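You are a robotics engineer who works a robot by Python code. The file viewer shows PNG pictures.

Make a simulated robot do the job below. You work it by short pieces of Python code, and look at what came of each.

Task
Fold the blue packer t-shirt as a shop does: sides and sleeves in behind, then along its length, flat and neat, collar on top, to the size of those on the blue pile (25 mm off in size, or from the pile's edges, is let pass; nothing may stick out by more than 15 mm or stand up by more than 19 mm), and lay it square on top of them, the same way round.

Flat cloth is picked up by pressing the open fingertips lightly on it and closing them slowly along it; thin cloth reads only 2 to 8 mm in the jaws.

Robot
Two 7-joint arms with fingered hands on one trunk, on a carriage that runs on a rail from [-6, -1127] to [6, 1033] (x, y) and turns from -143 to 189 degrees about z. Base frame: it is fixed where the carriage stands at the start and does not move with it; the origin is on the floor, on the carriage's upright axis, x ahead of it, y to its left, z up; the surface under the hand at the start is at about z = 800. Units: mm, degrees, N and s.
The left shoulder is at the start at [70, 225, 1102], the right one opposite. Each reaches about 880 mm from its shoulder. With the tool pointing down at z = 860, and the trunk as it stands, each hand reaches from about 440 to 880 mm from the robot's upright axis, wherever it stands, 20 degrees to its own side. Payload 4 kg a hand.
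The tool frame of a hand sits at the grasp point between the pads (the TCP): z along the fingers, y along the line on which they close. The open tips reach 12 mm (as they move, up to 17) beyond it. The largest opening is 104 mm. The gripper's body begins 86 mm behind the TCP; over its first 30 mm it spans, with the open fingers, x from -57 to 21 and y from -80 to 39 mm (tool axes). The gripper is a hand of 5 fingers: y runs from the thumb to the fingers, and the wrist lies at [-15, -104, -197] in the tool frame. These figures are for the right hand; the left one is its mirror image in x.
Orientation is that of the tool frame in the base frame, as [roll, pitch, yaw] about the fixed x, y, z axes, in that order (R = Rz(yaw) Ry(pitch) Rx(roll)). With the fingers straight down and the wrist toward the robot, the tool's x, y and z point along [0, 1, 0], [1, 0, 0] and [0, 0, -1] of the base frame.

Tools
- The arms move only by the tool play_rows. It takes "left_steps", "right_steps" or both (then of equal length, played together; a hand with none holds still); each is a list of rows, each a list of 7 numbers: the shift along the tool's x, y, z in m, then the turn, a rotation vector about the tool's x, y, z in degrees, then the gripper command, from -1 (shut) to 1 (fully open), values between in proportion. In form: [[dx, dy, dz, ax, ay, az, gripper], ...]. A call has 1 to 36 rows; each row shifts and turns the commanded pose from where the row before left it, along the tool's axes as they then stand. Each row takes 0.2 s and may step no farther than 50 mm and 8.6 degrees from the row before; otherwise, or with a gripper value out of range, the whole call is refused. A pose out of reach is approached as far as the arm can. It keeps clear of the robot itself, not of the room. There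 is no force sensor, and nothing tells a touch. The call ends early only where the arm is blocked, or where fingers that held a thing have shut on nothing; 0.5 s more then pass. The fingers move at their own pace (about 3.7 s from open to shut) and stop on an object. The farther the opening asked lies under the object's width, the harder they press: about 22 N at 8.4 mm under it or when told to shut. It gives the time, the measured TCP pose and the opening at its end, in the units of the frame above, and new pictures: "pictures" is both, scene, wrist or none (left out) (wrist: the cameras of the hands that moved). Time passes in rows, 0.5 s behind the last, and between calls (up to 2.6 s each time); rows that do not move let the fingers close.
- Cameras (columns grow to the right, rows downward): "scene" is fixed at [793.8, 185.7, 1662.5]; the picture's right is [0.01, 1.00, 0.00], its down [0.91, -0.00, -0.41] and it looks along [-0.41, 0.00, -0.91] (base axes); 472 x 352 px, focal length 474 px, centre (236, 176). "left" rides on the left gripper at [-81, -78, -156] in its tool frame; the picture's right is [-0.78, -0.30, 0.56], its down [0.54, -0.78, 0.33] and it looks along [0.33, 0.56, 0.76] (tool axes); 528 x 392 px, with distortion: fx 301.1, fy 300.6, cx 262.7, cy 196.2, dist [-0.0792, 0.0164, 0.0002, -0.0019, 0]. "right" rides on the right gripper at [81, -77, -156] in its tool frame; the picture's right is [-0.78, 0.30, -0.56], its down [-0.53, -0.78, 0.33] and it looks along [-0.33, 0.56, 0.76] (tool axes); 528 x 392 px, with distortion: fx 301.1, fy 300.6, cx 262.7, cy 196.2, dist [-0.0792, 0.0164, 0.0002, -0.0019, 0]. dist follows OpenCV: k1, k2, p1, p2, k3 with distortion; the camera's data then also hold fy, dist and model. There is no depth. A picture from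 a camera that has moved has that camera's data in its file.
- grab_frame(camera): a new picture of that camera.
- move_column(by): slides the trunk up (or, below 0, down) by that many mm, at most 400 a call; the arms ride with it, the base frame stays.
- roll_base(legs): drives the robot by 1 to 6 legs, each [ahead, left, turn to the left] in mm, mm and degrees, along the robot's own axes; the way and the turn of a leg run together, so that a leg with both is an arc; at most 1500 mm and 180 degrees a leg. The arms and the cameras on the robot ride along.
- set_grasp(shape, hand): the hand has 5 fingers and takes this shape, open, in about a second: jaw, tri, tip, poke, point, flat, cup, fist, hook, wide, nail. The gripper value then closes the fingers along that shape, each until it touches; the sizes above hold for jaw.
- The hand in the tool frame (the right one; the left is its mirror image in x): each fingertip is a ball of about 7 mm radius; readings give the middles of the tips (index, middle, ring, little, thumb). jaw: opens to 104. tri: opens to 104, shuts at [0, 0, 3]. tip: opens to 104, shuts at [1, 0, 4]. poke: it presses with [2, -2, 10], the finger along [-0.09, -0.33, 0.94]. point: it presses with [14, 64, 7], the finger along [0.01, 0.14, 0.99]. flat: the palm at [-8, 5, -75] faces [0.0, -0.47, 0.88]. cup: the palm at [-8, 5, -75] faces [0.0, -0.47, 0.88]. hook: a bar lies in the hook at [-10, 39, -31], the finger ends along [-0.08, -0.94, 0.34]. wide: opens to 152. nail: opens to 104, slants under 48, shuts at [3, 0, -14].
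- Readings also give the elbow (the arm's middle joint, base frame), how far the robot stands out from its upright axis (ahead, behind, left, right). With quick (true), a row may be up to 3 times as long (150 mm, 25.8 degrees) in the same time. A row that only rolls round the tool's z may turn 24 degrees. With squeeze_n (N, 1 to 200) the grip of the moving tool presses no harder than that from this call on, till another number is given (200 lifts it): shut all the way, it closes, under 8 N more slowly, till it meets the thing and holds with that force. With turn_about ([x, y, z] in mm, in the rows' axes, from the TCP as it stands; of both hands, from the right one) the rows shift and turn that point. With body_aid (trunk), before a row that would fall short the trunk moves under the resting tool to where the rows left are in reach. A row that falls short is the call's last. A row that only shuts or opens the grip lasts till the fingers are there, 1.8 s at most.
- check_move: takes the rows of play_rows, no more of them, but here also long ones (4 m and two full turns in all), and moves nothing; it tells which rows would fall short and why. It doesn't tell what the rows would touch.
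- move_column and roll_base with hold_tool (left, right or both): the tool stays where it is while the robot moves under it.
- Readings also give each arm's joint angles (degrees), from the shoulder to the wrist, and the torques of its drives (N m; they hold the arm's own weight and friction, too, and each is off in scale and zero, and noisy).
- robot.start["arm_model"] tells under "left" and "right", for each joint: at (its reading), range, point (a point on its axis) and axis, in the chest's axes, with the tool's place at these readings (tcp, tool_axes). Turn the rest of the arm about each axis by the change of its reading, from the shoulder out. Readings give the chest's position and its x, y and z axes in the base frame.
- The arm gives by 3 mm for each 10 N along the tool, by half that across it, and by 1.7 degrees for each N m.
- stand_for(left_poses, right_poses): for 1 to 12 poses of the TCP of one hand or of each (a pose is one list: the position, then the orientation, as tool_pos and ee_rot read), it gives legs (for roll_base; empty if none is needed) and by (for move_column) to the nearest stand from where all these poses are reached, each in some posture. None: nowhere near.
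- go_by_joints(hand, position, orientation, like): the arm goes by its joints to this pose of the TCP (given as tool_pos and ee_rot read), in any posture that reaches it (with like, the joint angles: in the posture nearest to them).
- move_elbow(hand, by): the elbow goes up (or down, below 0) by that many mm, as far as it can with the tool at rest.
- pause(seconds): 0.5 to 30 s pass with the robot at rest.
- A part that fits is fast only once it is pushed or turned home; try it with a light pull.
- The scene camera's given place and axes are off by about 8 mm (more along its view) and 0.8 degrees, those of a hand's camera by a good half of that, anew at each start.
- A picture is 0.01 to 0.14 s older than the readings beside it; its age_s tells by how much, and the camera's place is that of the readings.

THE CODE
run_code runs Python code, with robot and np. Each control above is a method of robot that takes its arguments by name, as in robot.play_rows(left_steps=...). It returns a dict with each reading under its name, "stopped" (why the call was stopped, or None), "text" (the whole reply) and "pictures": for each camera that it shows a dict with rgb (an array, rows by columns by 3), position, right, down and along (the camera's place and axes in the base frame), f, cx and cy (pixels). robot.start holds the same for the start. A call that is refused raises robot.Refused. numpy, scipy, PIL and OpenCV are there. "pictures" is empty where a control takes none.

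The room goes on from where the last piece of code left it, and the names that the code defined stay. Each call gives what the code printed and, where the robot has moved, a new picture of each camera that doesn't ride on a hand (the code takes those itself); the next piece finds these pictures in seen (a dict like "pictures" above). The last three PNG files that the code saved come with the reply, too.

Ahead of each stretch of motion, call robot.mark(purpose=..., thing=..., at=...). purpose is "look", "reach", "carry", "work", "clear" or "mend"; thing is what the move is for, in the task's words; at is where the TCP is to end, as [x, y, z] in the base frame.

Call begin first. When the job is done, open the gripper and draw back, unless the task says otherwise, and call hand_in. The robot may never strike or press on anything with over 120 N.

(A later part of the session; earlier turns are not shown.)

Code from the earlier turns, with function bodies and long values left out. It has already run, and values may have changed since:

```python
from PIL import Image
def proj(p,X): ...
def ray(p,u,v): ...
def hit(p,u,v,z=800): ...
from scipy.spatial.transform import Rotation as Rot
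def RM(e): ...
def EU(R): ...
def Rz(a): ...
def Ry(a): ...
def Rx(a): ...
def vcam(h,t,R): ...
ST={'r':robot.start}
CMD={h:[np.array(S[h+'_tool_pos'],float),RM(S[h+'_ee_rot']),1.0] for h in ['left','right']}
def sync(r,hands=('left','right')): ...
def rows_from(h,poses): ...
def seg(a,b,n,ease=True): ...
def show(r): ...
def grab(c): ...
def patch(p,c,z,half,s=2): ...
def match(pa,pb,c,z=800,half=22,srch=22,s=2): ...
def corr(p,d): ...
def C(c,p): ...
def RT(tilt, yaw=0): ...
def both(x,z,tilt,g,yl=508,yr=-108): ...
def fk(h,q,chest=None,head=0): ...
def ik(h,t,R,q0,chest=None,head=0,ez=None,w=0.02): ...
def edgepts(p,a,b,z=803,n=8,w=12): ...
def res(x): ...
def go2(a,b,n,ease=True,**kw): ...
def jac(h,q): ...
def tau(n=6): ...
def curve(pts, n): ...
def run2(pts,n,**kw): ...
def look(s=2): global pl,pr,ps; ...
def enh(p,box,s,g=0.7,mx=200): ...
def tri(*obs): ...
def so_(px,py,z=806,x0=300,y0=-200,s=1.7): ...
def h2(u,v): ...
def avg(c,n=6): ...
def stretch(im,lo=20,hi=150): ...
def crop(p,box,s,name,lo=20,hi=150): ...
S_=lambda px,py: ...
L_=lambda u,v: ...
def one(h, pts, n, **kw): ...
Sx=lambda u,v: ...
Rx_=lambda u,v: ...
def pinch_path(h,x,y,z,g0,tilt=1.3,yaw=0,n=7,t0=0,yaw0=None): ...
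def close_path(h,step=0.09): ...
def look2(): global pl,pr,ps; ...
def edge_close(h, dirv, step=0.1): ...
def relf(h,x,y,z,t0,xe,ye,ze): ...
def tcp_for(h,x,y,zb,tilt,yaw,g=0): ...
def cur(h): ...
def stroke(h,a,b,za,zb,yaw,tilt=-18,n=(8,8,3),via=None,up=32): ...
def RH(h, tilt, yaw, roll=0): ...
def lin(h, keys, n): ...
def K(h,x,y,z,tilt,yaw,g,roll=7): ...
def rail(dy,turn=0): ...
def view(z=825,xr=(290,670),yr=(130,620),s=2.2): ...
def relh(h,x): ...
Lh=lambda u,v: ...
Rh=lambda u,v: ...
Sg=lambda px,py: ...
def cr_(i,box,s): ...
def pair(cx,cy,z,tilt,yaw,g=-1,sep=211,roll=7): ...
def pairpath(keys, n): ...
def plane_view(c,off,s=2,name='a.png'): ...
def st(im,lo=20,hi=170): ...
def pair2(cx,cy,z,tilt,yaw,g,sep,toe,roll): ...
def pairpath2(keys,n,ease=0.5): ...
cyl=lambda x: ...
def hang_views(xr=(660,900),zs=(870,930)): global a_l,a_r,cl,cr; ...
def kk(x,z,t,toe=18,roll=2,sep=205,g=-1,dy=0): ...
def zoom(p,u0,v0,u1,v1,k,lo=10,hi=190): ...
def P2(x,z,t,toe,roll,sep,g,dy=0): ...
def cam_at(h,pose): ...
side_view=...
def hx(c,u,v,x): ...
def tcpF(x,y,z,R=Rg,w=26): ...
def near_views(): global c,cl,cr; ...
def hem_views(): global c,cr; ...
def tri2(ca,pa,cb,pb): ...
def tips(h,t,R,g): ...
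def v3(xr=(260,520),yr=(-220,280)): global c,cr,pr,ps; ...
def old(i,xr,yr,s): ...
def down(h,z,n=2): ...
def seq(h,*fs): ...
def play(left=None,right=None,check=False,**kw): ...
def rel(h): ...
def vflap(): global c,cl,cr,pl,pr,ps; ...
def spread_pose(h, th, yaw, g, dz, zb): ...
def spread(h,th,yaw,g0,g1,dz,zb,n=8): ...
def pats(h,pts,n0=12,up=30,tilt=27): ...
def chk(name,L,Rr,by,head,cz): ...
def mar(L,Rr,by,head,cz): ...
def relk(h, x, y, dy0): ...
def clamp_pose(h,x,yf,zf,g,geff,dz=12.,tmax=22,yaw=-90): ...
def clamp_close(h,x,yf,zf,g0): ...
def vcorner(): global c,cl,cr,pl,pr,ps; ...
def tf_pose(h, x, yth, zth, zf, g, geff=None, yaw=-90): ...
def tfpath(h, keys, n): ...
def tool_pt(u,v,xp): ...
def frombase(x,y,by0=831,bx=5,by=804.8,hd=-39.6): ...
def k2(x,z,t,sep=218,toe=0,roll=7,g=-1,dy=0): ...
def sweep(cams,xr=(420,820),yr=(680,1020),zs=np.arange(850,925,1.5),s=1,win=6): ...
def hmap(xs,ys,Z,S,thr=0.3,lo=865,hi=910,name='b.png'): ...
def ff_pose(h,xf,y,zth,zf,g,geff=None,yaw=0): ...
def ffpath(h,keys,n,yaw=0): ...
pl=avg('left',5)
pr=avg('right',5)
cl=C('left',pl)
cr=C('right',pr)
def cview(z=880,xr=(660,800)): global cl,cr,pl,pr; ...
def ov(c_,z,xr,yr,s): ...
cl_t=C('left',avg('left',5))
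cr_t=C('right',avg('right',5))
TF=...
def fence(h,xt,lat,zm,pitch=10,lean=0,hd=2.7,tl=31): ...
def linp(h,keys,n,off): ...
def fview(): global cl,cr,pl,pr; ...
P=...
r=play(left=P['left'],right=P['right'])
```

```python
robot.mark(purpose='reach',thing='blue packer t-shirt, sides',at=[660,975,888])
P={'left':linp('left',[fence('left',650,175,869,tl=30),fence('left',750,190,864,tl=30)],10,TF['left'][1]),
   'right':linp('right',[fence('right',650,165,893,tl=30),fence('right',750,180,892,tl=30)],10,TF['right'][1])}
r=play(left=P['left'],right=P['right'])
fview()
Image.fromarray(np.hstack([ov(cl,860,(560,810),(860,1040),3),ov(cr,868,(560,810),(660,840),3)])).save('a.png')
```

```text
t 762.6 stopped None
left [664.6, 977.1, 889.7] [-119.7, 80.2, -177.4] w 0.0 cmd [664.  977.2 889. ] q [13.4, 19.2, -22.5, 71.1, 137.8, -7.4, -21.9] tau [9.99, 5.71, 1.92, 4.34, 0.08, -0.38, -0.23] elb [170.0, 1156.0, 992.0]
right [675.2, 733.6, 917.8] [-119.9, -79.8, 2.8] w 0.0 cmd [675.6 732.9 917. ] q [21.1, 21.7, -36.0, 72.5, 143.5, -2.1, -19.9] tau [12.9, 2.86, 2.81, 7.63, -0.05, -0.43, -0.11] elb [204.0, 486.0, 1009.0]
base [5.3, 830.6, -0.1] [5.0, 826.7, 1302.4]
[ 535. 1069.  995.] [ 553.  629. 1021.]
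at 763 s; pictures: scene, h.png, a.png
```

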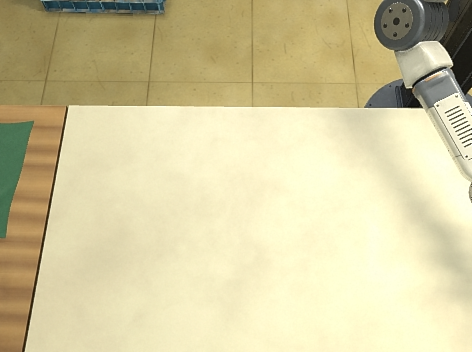

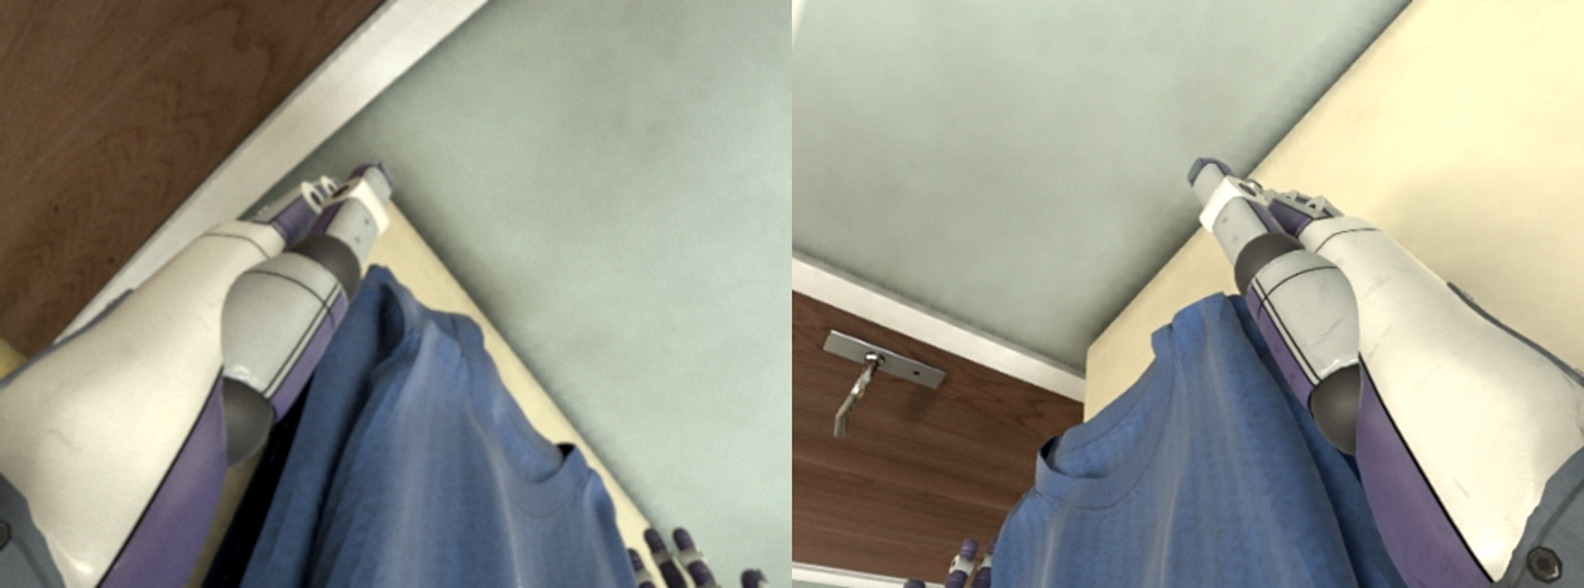

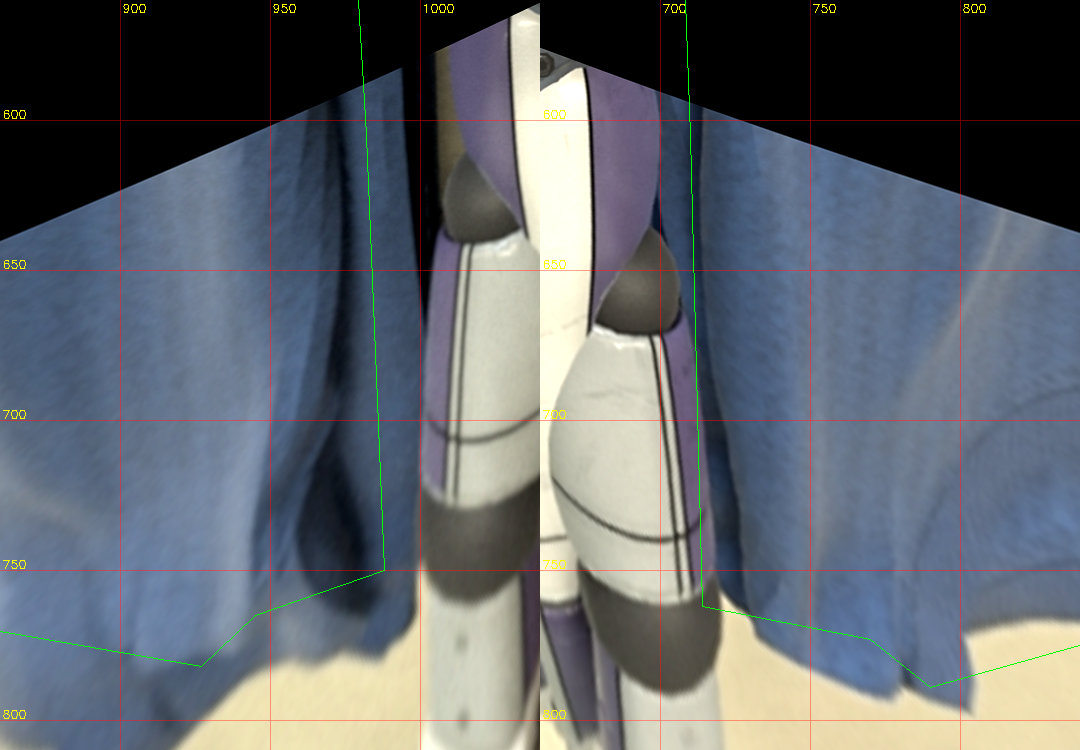

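```python
robot.mark(purpose='work',thing='blue packer t-shirt, sides',at=[667,921,896])
P={'left':linp('left',[fence('left',752,160,864,tl=30),fence('left',752,134,871,tl=30)],12,TF['left'][1]),
   'right':linp('right',[fence('right',752,152,892,tl=30),fence('right',752,139,893,tl=30)],12,TF['right'][1])}
for h in P: P[h]+=[P[h][-1]]*2
r=play(left=P['left'],right=P['right'])
fview(); Image.open('h.png').save('b.png')
robot.mark(purpose='clear',thing='blue packer t-shirt, sides',at=[560,960,930])
P={'left':linp('left',[fence('left',748,165,872,tl=30),fence('left',640,200,905,pitch=22,tl=30)],12,TF['left'][1]),
   'right':linp('right',[fence('right',748,162,895,tl=30),fence('right',640,195,915,pitch=22,tl=30)],12,TF['right'][1])}
r=play(left=P['left'],right=P['right'])
fview()
Image.fromarray(np.hstack([ov(cl,860,(460,810),(860,1040),3),ov(cr,868,(460,810),(660,840),3)])).save('a.png')
```

```text
t 766.0 stopped None
left [669.7, 922.7, 896.7] [-120.5, 80.2, -177.9] w 0.0 cmd [668.7 921.3 896. ] q [14.9, 14.7, -25.7, 72.1, 135.0, -1.6, -21.8] tau [10.27, 0.81, 1.18, 4.67, 0.01, -0.83, -0.28] elb [179.0, 1129.0, 987.0]
right [675.3, 774.1, 918.4] [-121.1, -79.8, 3.8] w 0.0 cmd [675.6 774.  918. ] q [21.7, 17.5, -37.4, 72.2, 141.2, 1.6, -20.2] tau [13.39, 0.3, 1.79, 7.95, -0.07, -0.84, -0.07] elb [210.0, 510.0, 1004.0]
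base [5.3, 830.7, -0.1] [5.0, 826.7, 1302.4]
[ 540. 1013. 1002.] [ 553.  670. 1022.]
t 770.0 stopped None
left [562.0, 983.2, 947.8] [-120.1, 68.1, -177.7] w 0.0 cmd [560.5 982.3 946.1] q [16.6, 51.5, -52.4, 107.0, 154.7, 24.1, -4.3] tau [8.56, 11.09, 3.97, 2.67, -0.28, -0.17, -0.32] elb [153.0, 1307.0, 1091.0]
right [573.4, 713.2, 956.9] [-119.3, -67.8, 2.4] w 0.0 cmd [573.2 713.1 956.1] q [31.1, 50.1, -67.4, 104.8, 155.7, 24.2, 0.1] tau [11.03, 5.42, 5.67, 5.38, -0.61, -0.17, -0.17] elb [200.0, 352.0, 1108.0]
base [5.3, 830.6, -0.1] [5.2, 826.6, 1302.4]
[ 457. 1076. 1077.] [ 475.  610. 1084.]
at 770 s; pictures: scene, b.png, h.png, a.png
```

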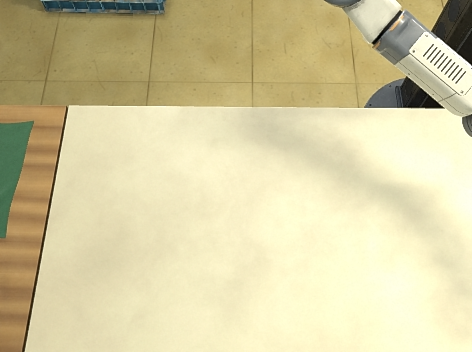

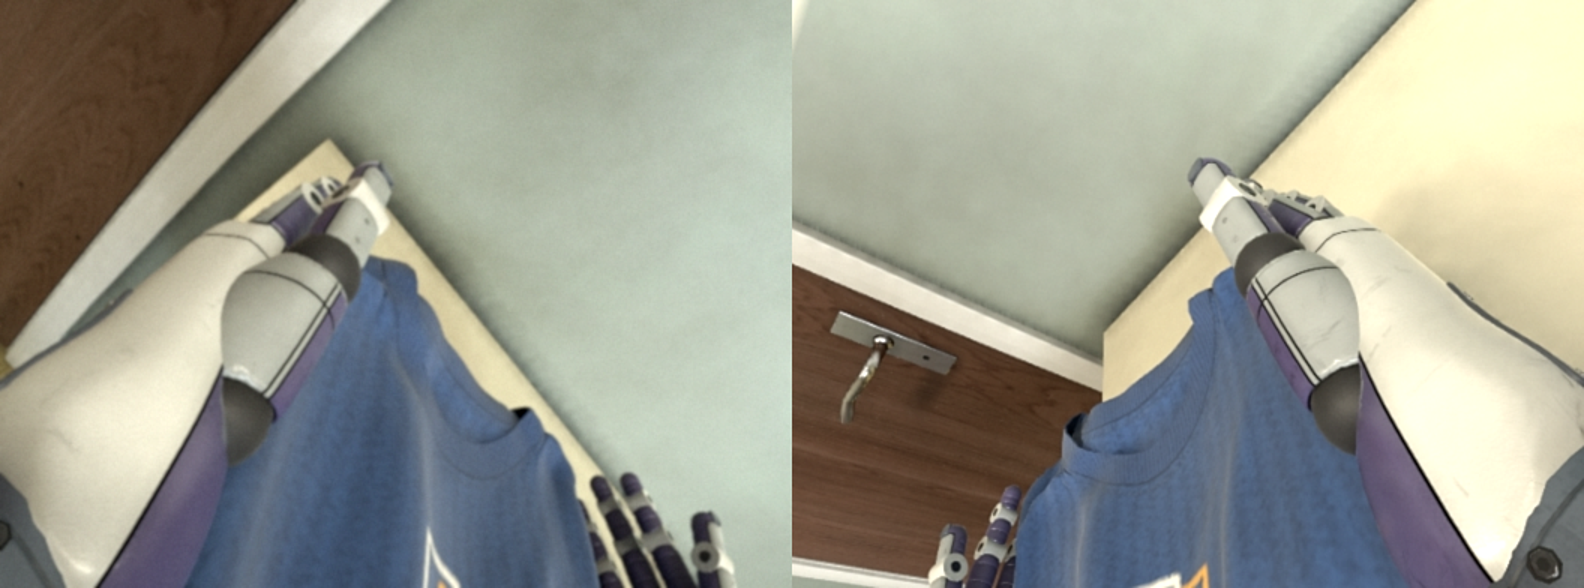

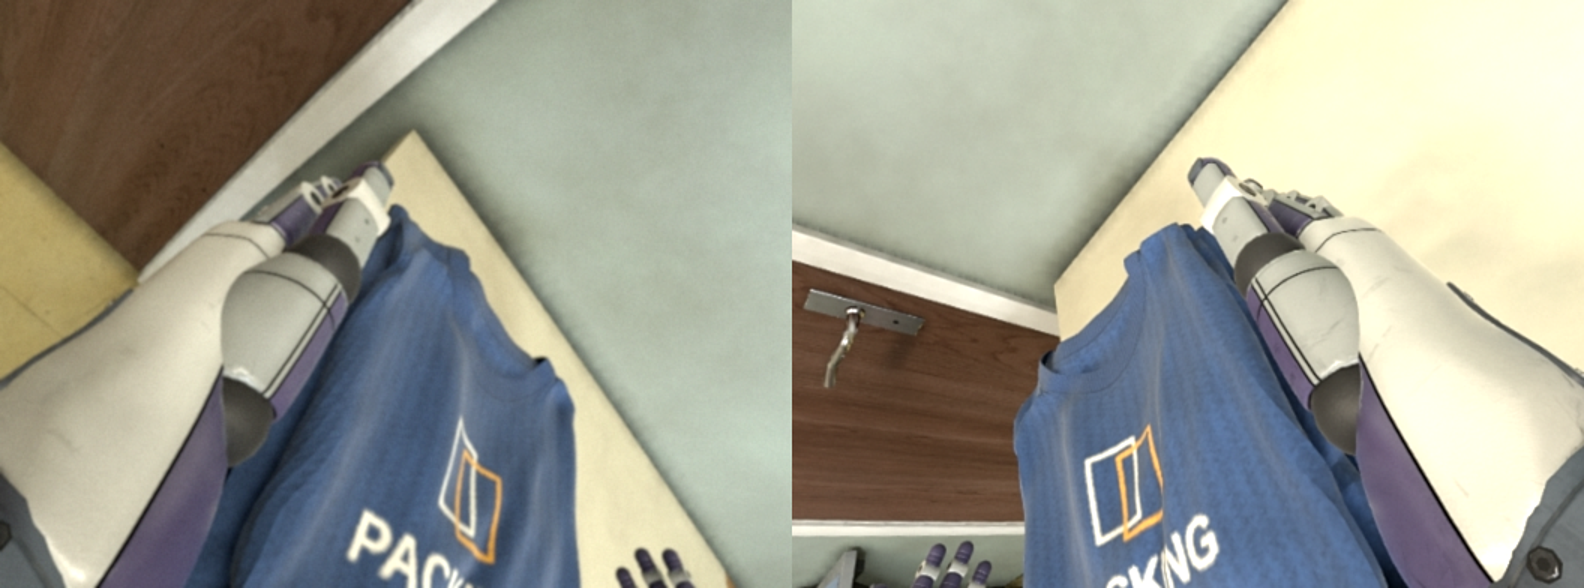

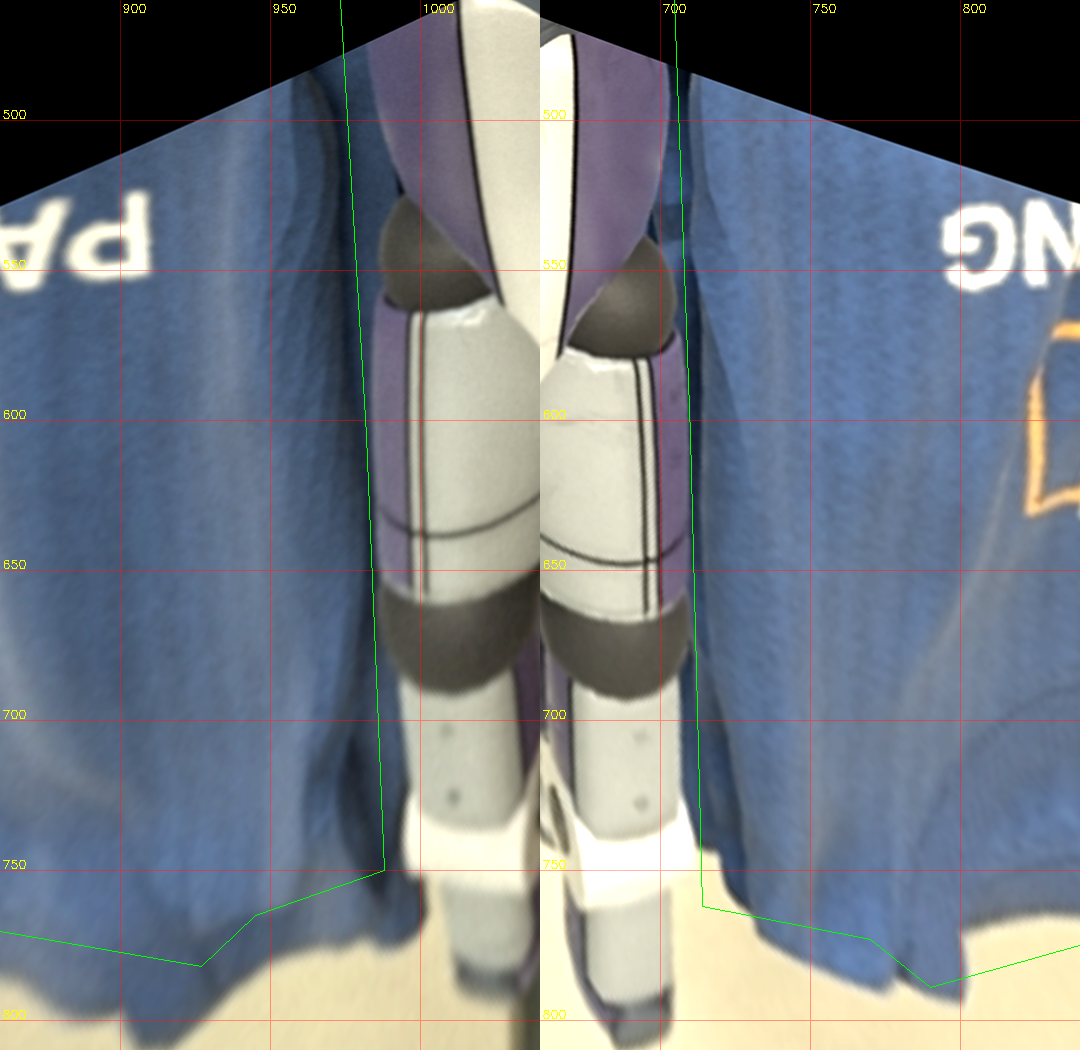

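```python
robot.mark(purpose='reach',thing='blue packer t-shirt, top',at=[590,1064,1000])
L=lin('left',[K('left',590,cyl(590)+215,1000,-8,0,1.0)],18); Rr=lin('right',[K('right',590,cyl(590)-210,1000,-8,0,1.0)],18)
for h,rows in (('left',L),('right',Rr)):
    print(h,[int((t+TF[h]@R.T)[:,2].min()) for t,R,g in rows])
r=play(left=L,right=Rr,check=True); print(r['text'][:30])
if r['text'].startswith('every'):
    r=play(left=L,right=Rr)
    cl_t2=C('left',avg('left',5)); cr_t2=C('right',avg('right',5)); print(np.round(cl_t2['position']),np.round(cr_t2['position']))
    Image.fromarray(np.hstack([ov(c_,868,(430,810),yr,3) for c_,yr in ((cl_t,(930,1040)),(cl_t2,(900,1040)),(cr_t,(670,780)),(cr_t2,(670,810)))])).save('a.png')
    Image.fromarray(np.hstack([st(cl_t2['rgb'],10,200),st(cr_t2['rgb'],10,200)])).resize((1584,588),Image.BICUBIC).save('h.png')
else: print(r['text'][:800])
```

```text
left [882, 888, 895, 903, 911, 921, 931, 941, 951, 961, 971, 980, 987, 992, 995, 998, 1000, 1002]
right [892, 897, 903, 910, 918, 927, 936, 946, 955, 965, 974, 982, 989, 993, 996, 999, 1000, 1002]
left hand would fall short: row 9, 10, 11, 12, 13, 14, 15 (row 9: joint 3, 5 at its end (1 is at the shoulder); short by 4.0 mm and 3.0 degrees; another posture of the arm reaches the last pose; with body_aid the robot looks for a place from which the rows are in reach)
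right hand would fall short: row 9, 10, 11, 12, 13, 14, 15, 16 (row 9: joint 3, 5 at its end (1 is at the shoulder); short by 4.0 mm and 4.0 degrees; another posture of the arm reaches the last pose; with body_aid the robot looks for a place from which the rows are in reach)
left fingertips at the last pose, as now bent (base frame): [[689.0, 1051.0, 1013.0], [698.0, 1073.0, 1003.0], [690.0, 1096.0, 1007.0], [670.0, 1119.0, 1019.0], [653.0, 1027.0, 1044.0]]
right fingertips at the last pose, as now bent (base frame): [[686.0, 646.0, 1011.0], [698.0, 625.0, 1004.0], [691.0, 603.0, 1007.0], [670.0, 579.0, 1020.0], [652.0, 673.0, 1044.0]]
left hand would fall short: ro
left hand would fall short: row 9, 10, 11, 12, 13, 14, 15 (row 9: joint 3, 5 at its end (1 is at the shoulder); short by 4.0 mm and 3.0 degrees; another posture of the arm reaches the last pose; with body_aid the robot looks for a place from which the rows are in reach)
right hand would fall short: row 9, 10, 11, 12, 13, 14, 15, 16 (row 9: joint 3, 5 at its end (1 is at the shoulder); short by 4.0 mm and 4.0 degrees; another posture of the arm reaches the last pose; with body_aid the robot looks for a place from which the rows are in reach)
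left fingertips at the last pose, as now bent (base frame): [[689.0, 1051.0, 1013.0], [698.0, 1073.0, 1003.0], [690.0, 1096.0, 1007.0], [670.0, 1119.0, 1019.0], [653.0, 1027.0, 1044.0]]
right fingertips at the last pose, as now bent (base frame): [[686.
at 770 s; pictures: scene
```

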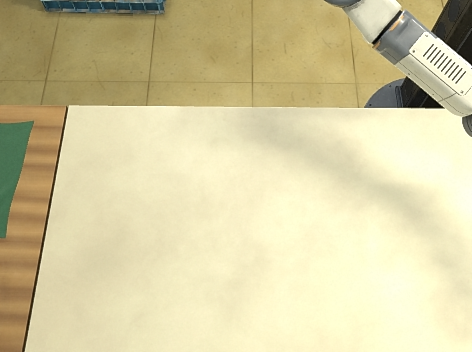

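```python
def jpath(h,Pq,like,n):
    qa=np.array(ST['r'][h+'_joint angles']); ch=ST['r']['chest position']; ch=[5,830.6,ch[2]]
    qb,e,el,m=ik(h,Pq[0],Pq[1],np.array(like,float),chest=ch,head=0)
    s=np.arange(0,n+1)/n; s=0.5*s+0.5*(3*s*s-2*s**3)
    F=[fk(h,qa+(qb-qa)*u,ch,0)[:2] for u in s]
    d0=CMD[h][0]-F[0][0]; r0=Rot.from_matrix(CMD[h][1]@F[0][1].T).as_rotvec()
    print(h,np.round(qa),np.round(qb),round(e,1),np.round(d0))
    return [(F[i][0]+d0*(1-s[i]),Rot.from_rotvec(r0*(1-s[i])).as_matrix()@F[i][1],Pq[2]) for i in range(1,n+1)]
L=jpath('left',K('left',590,cyl(590)+215,1000,-8,0,1.0),[76,51,-86,92,64,-57,49],20)
Rr=jpath('right',K('right',590,cyl(590)-210,1000,-8,0,1.0),[84,45,-98,92,65,-55,58],20)
for h,rows in (('left',L),('right',Rr)):
    print(h,[tuple(int(v) for v in (w[0],w[1]-cyl(w[0]),w[2])) for w in [(lambda W:W[W[:,2].argmin()])(t+TF[h]@R.T) for t,R,g in rows[::2]]])
r=play(left=L,right=Rr,check=True); print(r['text'][:500])
```

```text
left [ 17.  52. -52. 107. 155.  24.  -4.] [ 66.  53. -74. 101.  58. -64.  52.] 0.0 [-1. -7. -2.]
right [ 31.  50. -67. 105. 156.  24.   0.] [ 69.  49. -78. 101.  56. -65.  57.] 0.0 [-0. -6. -0.]
left [(589, 194, 891), (605, 166, 924), (614, 132, 956), (613, 101, 980), (608, 83, 988), (607, 87, 983), (614, 113, 975), (630, 156, 975), (672, 154, 981), (691, 202, 994)]
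right [(606, -189, 901), (616, -161, 931), (618, -129, 962), (612, -100, 982), (603, -85, 987), (599, -91, 980), (608, -119, 972), (645, -134, 972), (669, -162, 979), (690, -208, 994)]
every row is in reach
left fingertips at the last pose, as now bent (base frame): [[689.0, 1051.0, 1013.0], [698.0, 1074.0, 1003.0], [690.0, 1096.0, 1007.0], [670.0, 1119.0, 1019.0], [653.0, 1027.0, 1044.0]]
right fingertips at the last pose, as now bent (base frame): [[687.0, 647.0, 1010.0], [698.0, 625.0, 1004.0], [691.0, 603.0, 1006.0], [670.0, 579.0, 1020.0], [653.0, 673.0, 1044.0]]
every row is in reach
left fingertips at the last pose, as now bent (base frame): [[689.0, 1051.0, 1013.0], [698.0, 1074.0, 1003.0], [690.0, 1096.0, 1007.0], [670.0, 1119.0, 1019.0], [653.0, 1027.0, 1044.0]]
right fingertips at the last pose, as now bent (base frame): [[687.0, 647.0, 1010.0], [698.0, 625.0, 1004.0], [691.0, 603.0, 1006.0], [670.0, 579.0, 1020.0], [653.0, 673.0, 1044.0]]
at 770 s; pictures: scene
```

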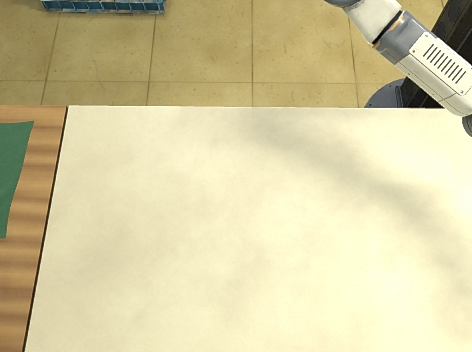

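```python
r=play(left=L,right=Rr)
cl_t2=C('left',avg('left',5)); cr_t2=C('right',avg('right',5)); print(np.round(cl_t2['position']),np.round(cr_t2['position']))
Image.fromarray(np.hstack([ov(c_,868,(430,810),yr,3) for c_,yr in ((cl_t,(930,1040)),(cl_t2,(900,1040)),(cr_t,(670,780)),(cr_t2,(670,810)))])).save('a.png')
Image.fromarray(np.hstack([st(cl_t2['rgb'],10,200),st(cr_t2['rgb'],10,200)])).resize((1584,588),Image.BICUBIC).save('h.png')
```

```text
t 775.1 stopped None
left [590.7, 1061.4, 1001.1] [-172.0, 7.1, 90.0] w 0.0 cmd [ 590.  1061.3 1000. ] q [102.2, 50.6, -123.4, 100.8, 68.7, -42.7, 64.3] tau [13.67, -1.38, 5.14, -0.82, -0.25, 0.4, -0.08] elb [303.0, 1303.0, 1340.0]
right [590.4, 636.7, 1000.7] [-171.8, -7.1, 90.1] w 0.0 cmd [ 590.   636.3 1000. ] q [111.9, 37.4, -138.6, 100.9, 70.4, -34.3, 77.5] tau [16.7, -2.14, 5.17, -1.53, -0.31, 0.36, 0.06] elb [337.0, 404.0, 1393.0]
base [5.3, 830.6, -0.1] [5.0, 826.7, 1303.0]
[ 539. 1000. 1175.] [ 538.  696. 1176.]
at 775 s; pictures: scene, a.png, h.png
```

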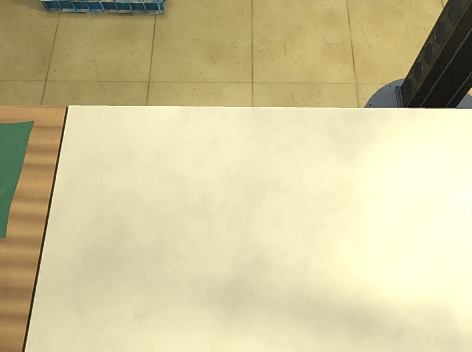

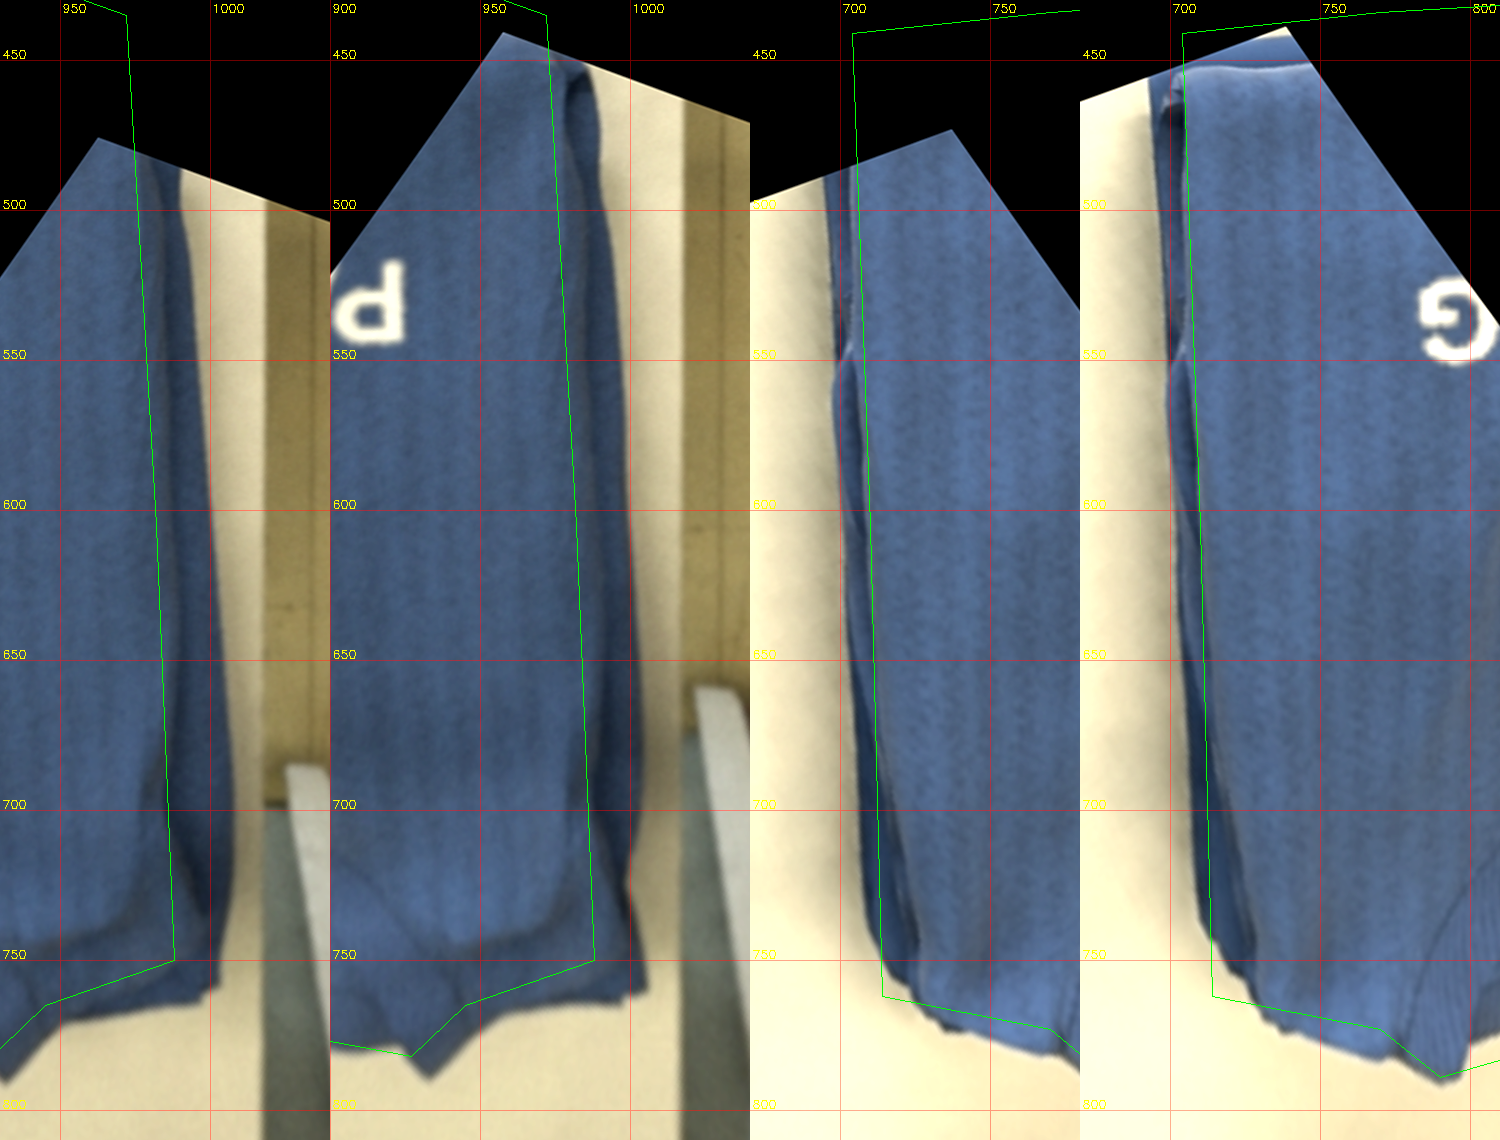

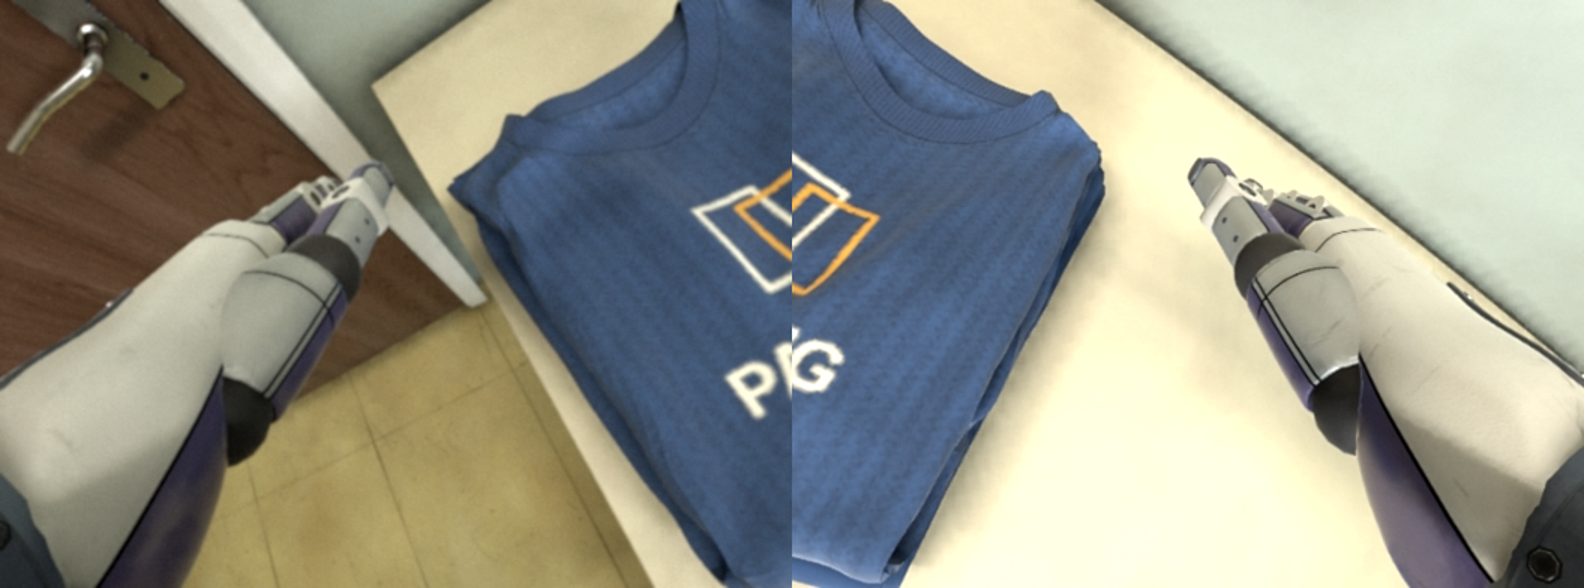

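```python
def fp(h,x,lat,z,yaw,tilt=7):
    R=RT(tilt,yaw); return (np.array([x,cyl(x)+lat,z])-R@TF[h][1],R,1.0)
for cz in (1303,1240):
  for yaw in (-87,-75,-65):
    for x in (540,630,715):
        P_=fp('left',x,122,865,yaw); best=None
        for like in ([41,47,-53,55,136,-48,-85],[60,50,-80,60,100,-50,-30]):
            q,e,el,m=ik('left',P_[0],P_[1],np.array(like,float),chest=[5,830,cz],head=0)
            if best is None or (e<1 and m>best[3]): best=(q,e,el,m)
        q,e,el,m=best
        print(cz,yaw,x,np.round(q),round(e,1),int(m),np.round(el))
t,R,g=fp('left',700,122,865,-80); Wd=t+TF['left']@R.T; print(np.round(np.c_[Wd[:,0],Wd[:,1]-cyl(Wd[:,0]),Wd[:,2]]))
```

```text
1303 -87 540 [ 42.  47. -63.  72. 110. -60. -86.] 0.0 53 [ 246. 1291. 1127.]
1303 -87 630 [ 51.  29. -55.  40. 105. -73. -97.] 0.0 37 [ 319. 1208. 1121.]
1303 -87 715 [  64.   15.  -69.    7.  118.  -73. -112.] 38.9 4 [ 378. 1126. 1164.]
1303 -75 540 [ 27.  49. -46.  84.  96. -54. -70.] 0.0 60 [ 195. 1300. 1099.]
1303 -75 630 [ 44.  39. -55.  60. 104. -59. -79.] 0.0 56 [ 274. 1254. 1111.]
1303 -75 715 [  62.   15.  -63.    7.  115.  -69. -104.] 4.1 4 [ 373. 1128. 1156.]
1303 -65 540 [ 23.  53. -47.  93.  90. -43. -55.] 0.0 51 [ 172. 1317. 1108.]
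1303 -65 630 [ 39.  44. -56.  72.  99. -48. -64.] 0.0 65 [ 245. 1278. 1110.]
1303 -65 715 [ 51.  29. -56.  42. 104. -56. -78.] 0.0 40 [ 318. 1207. 1119.]
1240 -87 540 [ 40.  50. -53.  81. 104. -66. -77.] 0.0 48 [ 235. 1304. 1071.]
1240 -87 630 [ 55.  37. -60.  53. 109. -72. -88.] 0.0 42 [ 312. 1245. 1086.]
1240 -87 715 [  69.   16.  -73.    7.  121.  -79. -108.] 20.5 4 [ 388. 1129. 1129.]
1240 -75 540 [ 31.  54. -47.  92.  97. -56. -62.] 0.0 51 [ 196. 1322. 1067.]
1240 -75 630 [ 49.  45. -59.  70. 106. -59. -71.] 0.0 55 [ 273. 1283. 1081.]
1240 -75 715 [ 58.  27. -52.  35. 101. -71. -85.] 0.0 32 [ 347. 1193. 1087.]
1240 -65 540 [ 28.  59. -49. 101.  90. -45. -46.] 0.0 42 [ 175. 1338. 1079.]
1240 -65 630 [ 43.  49. -56.  81.  97. -50. -55.] 0.0 62 [ 244. 1300. 1074.]
1240 -65 715 [ 55.  36. -61.  55. 105. -56. -68.] 0.0 52 [ 313. 1243. 1085.]
[[678. 126. 872.]
 [700. 122. 865.]
 [720. 131. 873.]
 [737. 161. 877.]
 [634. 170. 886.]]
at 775 s; pictures: none, as the robot has not moved
```

```python
off=TF['left'][1]
A1=linp('left',[fp('left',680,215,950,-45),fp('left',692,174,886,-70)],16,off)
def tuck(x,yaw,lat1=121,z1=864.5):
    old=list(CMD['left']); CMD['left']=list(fp('left',x,174,886,yaw))
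    rows=linp('left',[fp('left',x,158,872,yaw),fp('left',x,141,867,yaw),fp('left',x,lat1,z1,yaw)],14,off)
    CMD['left']=list(rows[-1])
    back=linp('left',[fp('left',x,lat1+2,z1+12,yaw),fp('left',x,150,z1+17,yaw),fp('left',x,174,886,yaw)],8,off)
    CMD['left']=old; return rows,back
T1,B1=tuck(692,-70)
r=play(left=A1+T1,check=True); print(r['text'][:400])
print([tuple(int(v) for v in (w[0],w[1]-cyl(w[0]),w[2])) for w in [(lambda W:W[W[:,2].argmin()])(t+TF['left']@R.T) for t,R,g in A1[::2]]])
if r['text'].startswith('every'):
    robot.mark(purpose='reach',thing='blue packer t-shirt, left fold',at=[int(v) for v in A1[-1][0]])
    r=play(left=A1)
    pl=avg('left',4); cl=C('left',pl); cl_1=cl; print(np.round(cl['position']))
    Image.fromarray(st(pl['rgb'],10,200)).resize((1056,784),Image.BICUBIC).save('h.png')
```

```text
every row is in reach
left fingertips at the last pose, as now bent (base frame): [[667.0, 976.0, 869.0], [692.0, 974.0, 866.0], [710.0, 990.0, 869.0], [721.0, 1019.0, 879.0], [626.0, 1006.0, 887.0]]
every row is in reach
left fingertips at the last pose, as now bent (base frame): [[667.0, 976.0, 869.0], [692.0, 974.0, 866.0], [710.0, 990.0, 869.0], [721.0, 1019.0, 879.0], [626.0, 1006.0, 887.0]]
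[(696, 221, 1001), (690, 221, 997), (685, 220, 989), (681, 218, 975), (680, 216, 958), (680, 211, 939), (684, 195, 915), (689, 179, 894)]
t 779.0 stopped None
left [646.4, 1118.9, 854.9] [173.0, 0.1, 20.0] w 0.0 cmd [ 646.4 1119.   854.3] q [62.4, 37.5, -85.8, 40.5, 135.2, -56.6, -92.1] tau [15.8, 6.32, 3.43, 0.2, 0.66, 0.04, -0.06] elb [327.0, 1242.0, 1174.0]
right [590.1, 637.1, 1001.0] [-171.8, -7.1, 90.2] w 0.0 cmd [ 590.   636.3 1000. ] q [112.0, 37.4, -138.6, 100.9, 70.4, -34.3, 77.5] tau [16.18, -1.51, 5.31, -1.74, -0.35, 0.28, -0.01] elb [337.0, 404.0, 1393.0]
base [5.3, 830.7, -0.1] [4.7, 826.9, 1302.9]
[ 539. 1179. 1000.]
at 779 s; pictures: scene, h.png
```

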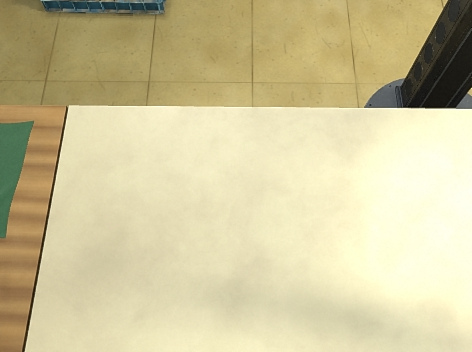

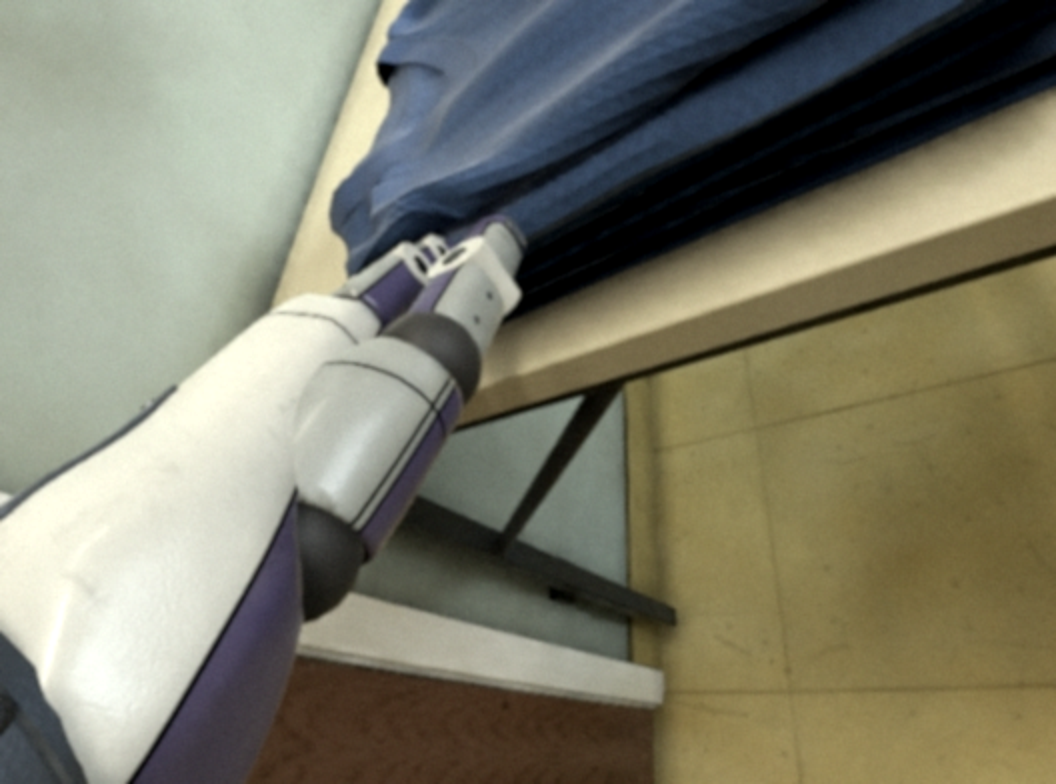

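```python
robot.mark(purpose='work',thing='blue packer t-shirt, left fold',at=[int(v) for v in T1[-1][0]])
r=play(left=T1)
p1=avg('left',3)
t=np.array(r['left_tool_pos']); R=Rot.from_euler('xyz',r['left_ee_rot'],degrees=True).as_matrix(); Wd=t+np.array(r['left_fingertips'])@R.T
print([(int(w[0]),int(w[1]-cyl(w[0])),round(w[2],1)) for w in Wd])
robot.mark(purpose='clear',thing='blue packer t-shirt, left fold',at=[int(v) for v in B1[-1][0]])
r=play(left=B1)
p2=avg('left',4); cl_2=C('left',p2)
Image.fromarray(np.hstack([st(p['rgb'],5,170)[:200,140:528] for p in (pl,p1,p2)])).resize((1746,300),Image.BICUBIC).save('h.png')
Image.fromarray(np.vstack([side_view(c_,1,145,s=4,xr=(520,790),zr=(800,920)) for c_ in (cl_1,cl_2)])).save('b.png')
Image.fromarray(np.hstack([ov(c_,868,(430,810),(670,810),3) for c_ in (cr_t2,C('right',avg('right',3)))])).save('a.png')
```

```text
t 782.1 stopped None
left [646.5, 1065.4, 834.7] [172.5, 0.1, 20.2] w 0.0 cmd [ 646.4 1066.   832.8] q [61.3, 34.3, -87.9, 43.7, 135.2, -50.0, -89.1] tau [14.48, 4.01, 3.07, 0.42, 0.36, -0.13, -0.14] elb [333.0, 1226.0, 1163.0]
right [590.2, 636.8, 1000.8] [-171.8, -7.1, 90.1] w 0.0 cmd [ 590.   636.3 1000. ] q [112.0, 37.4, -138.6, 101.0, 70.5, -34.3, 77.4] tau [16.76, -1.7, 5.4, -1.85, -0.34, 0.29, 0.0] elb [337.0, 404.0, 1393.0]
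base [5.3, 830.6, -0.1] [4.8, 826.7, 1302.4]
[(668, 124, np.float64(871.4)), (691, 121, np.float64(868.9)), (709, 137, np.float64(871.3)), (721, 166, np.float64(879.8)), (626, 156, np.float64(888.5))]
t 784.1 stopped None
left [646.4, 1119.1, 855.3] [173.0, 0.2, 20.0] w 0.0 cmd [ 646.4 1119.   854.3] q [63.2, 37.8, -87.7, 40.9, 136.9, -56.1, -92.4] tau [16.47, 5.5, 3.59, -0.2, 0.68, -0.07, -0.1] elb [328.0, 1243.0, 1176.0]
right [590.4, 636.8, 1000.8] [-171.8, -7.1, 90.1] w 0.0 cmd [ 590.   636.3 1000. ] q [112.1, 37.4, -138.6, 101.0, 70.5, -34.3, 77.4] tau [16.1, -2.05, 5.74, -1.42, -0.33, 0.28, -0.01] elb [337.0, 404.0, 1393.0]
base [5.3, 830.6, -0.1] [5.0, 826.7, 1302.1]
at 784 s; pictures: scene, h.png, b.png, a.png
```

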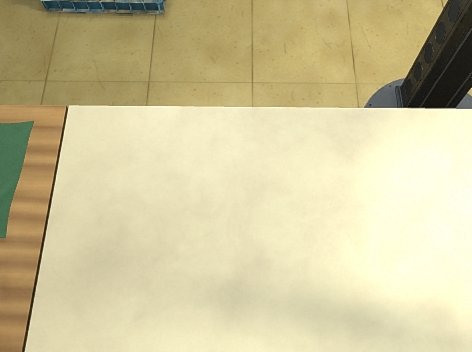

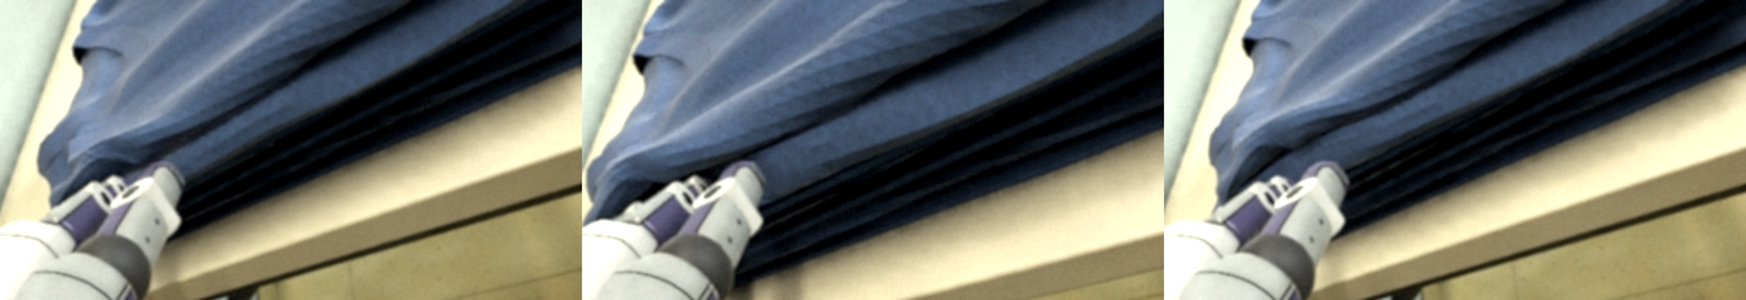

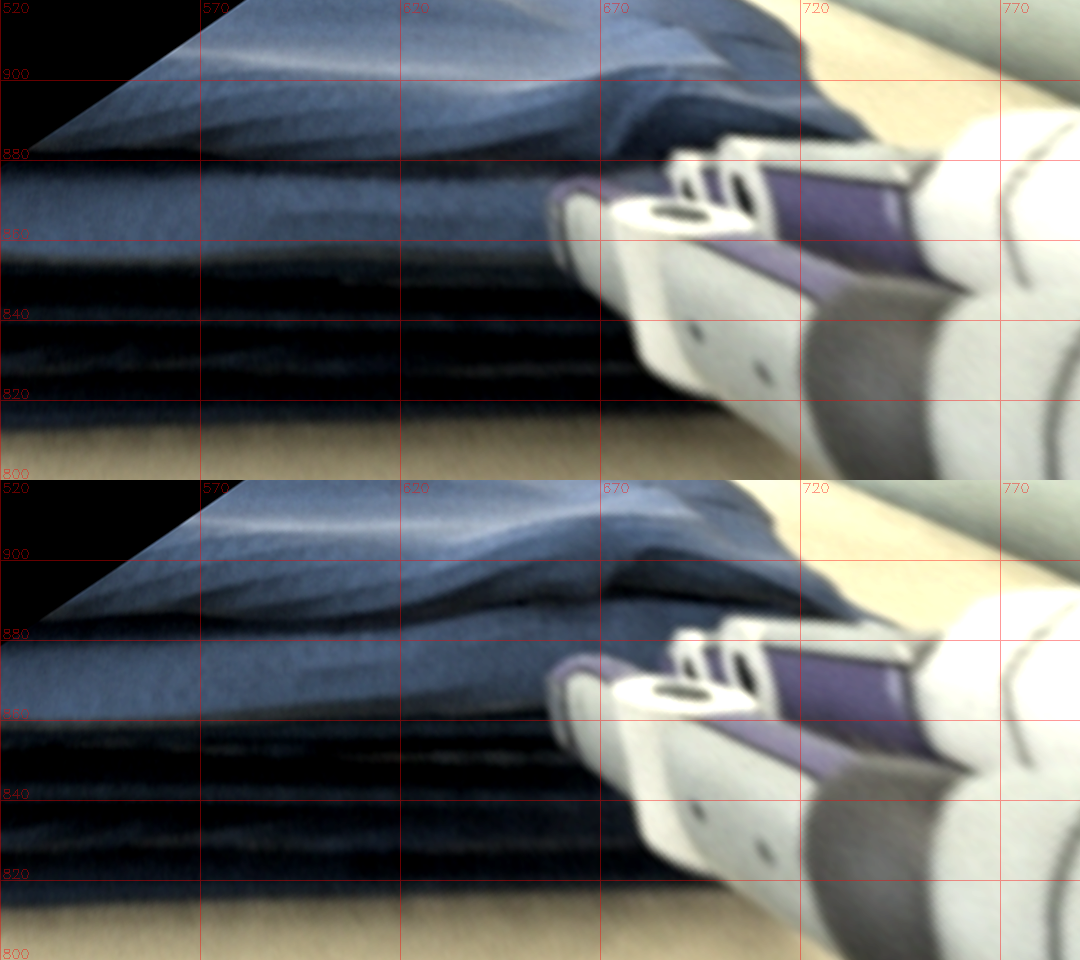

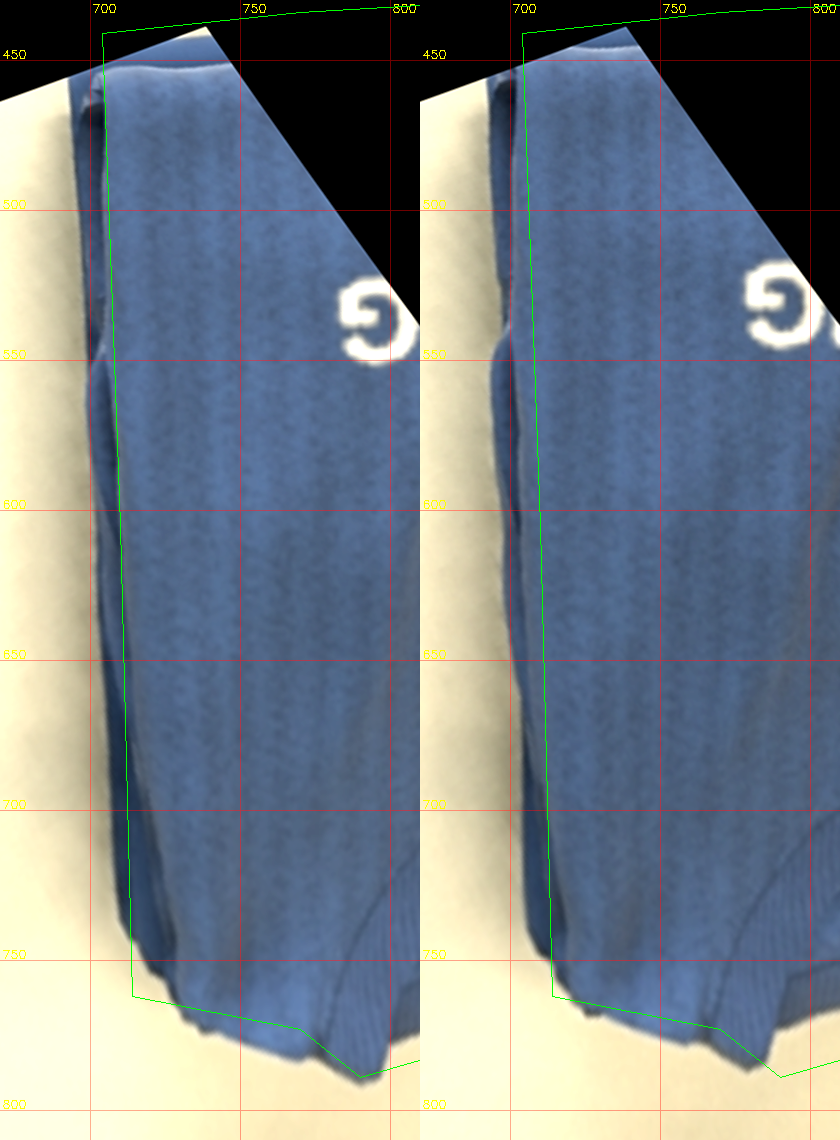

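```python
cr_t3=C('right',avg('right',5))
a=st(cr_t2['rgb'],10,220); b=st(cr_t3['rgb'],10,220)
Image.fromarray(np.hstack([a[:, :260],b[:, :260],np.dstack([a[:,:260,1],b[:,:260,1],b[:,:260,1]])])).resize((1716,862),Image.BICUBIC).save('a.png')
a=st(cl_1['rgb'],0,110); b=st(cl_2['rgb'],0,110)
Image.fromarray(np.vstack([a[:200,180:],b[:200,180:]])).resize((1044,1200),Image.BICUBIC).save('b.png')
```

```text
at 784 s; pictures: a.png, b.png
```

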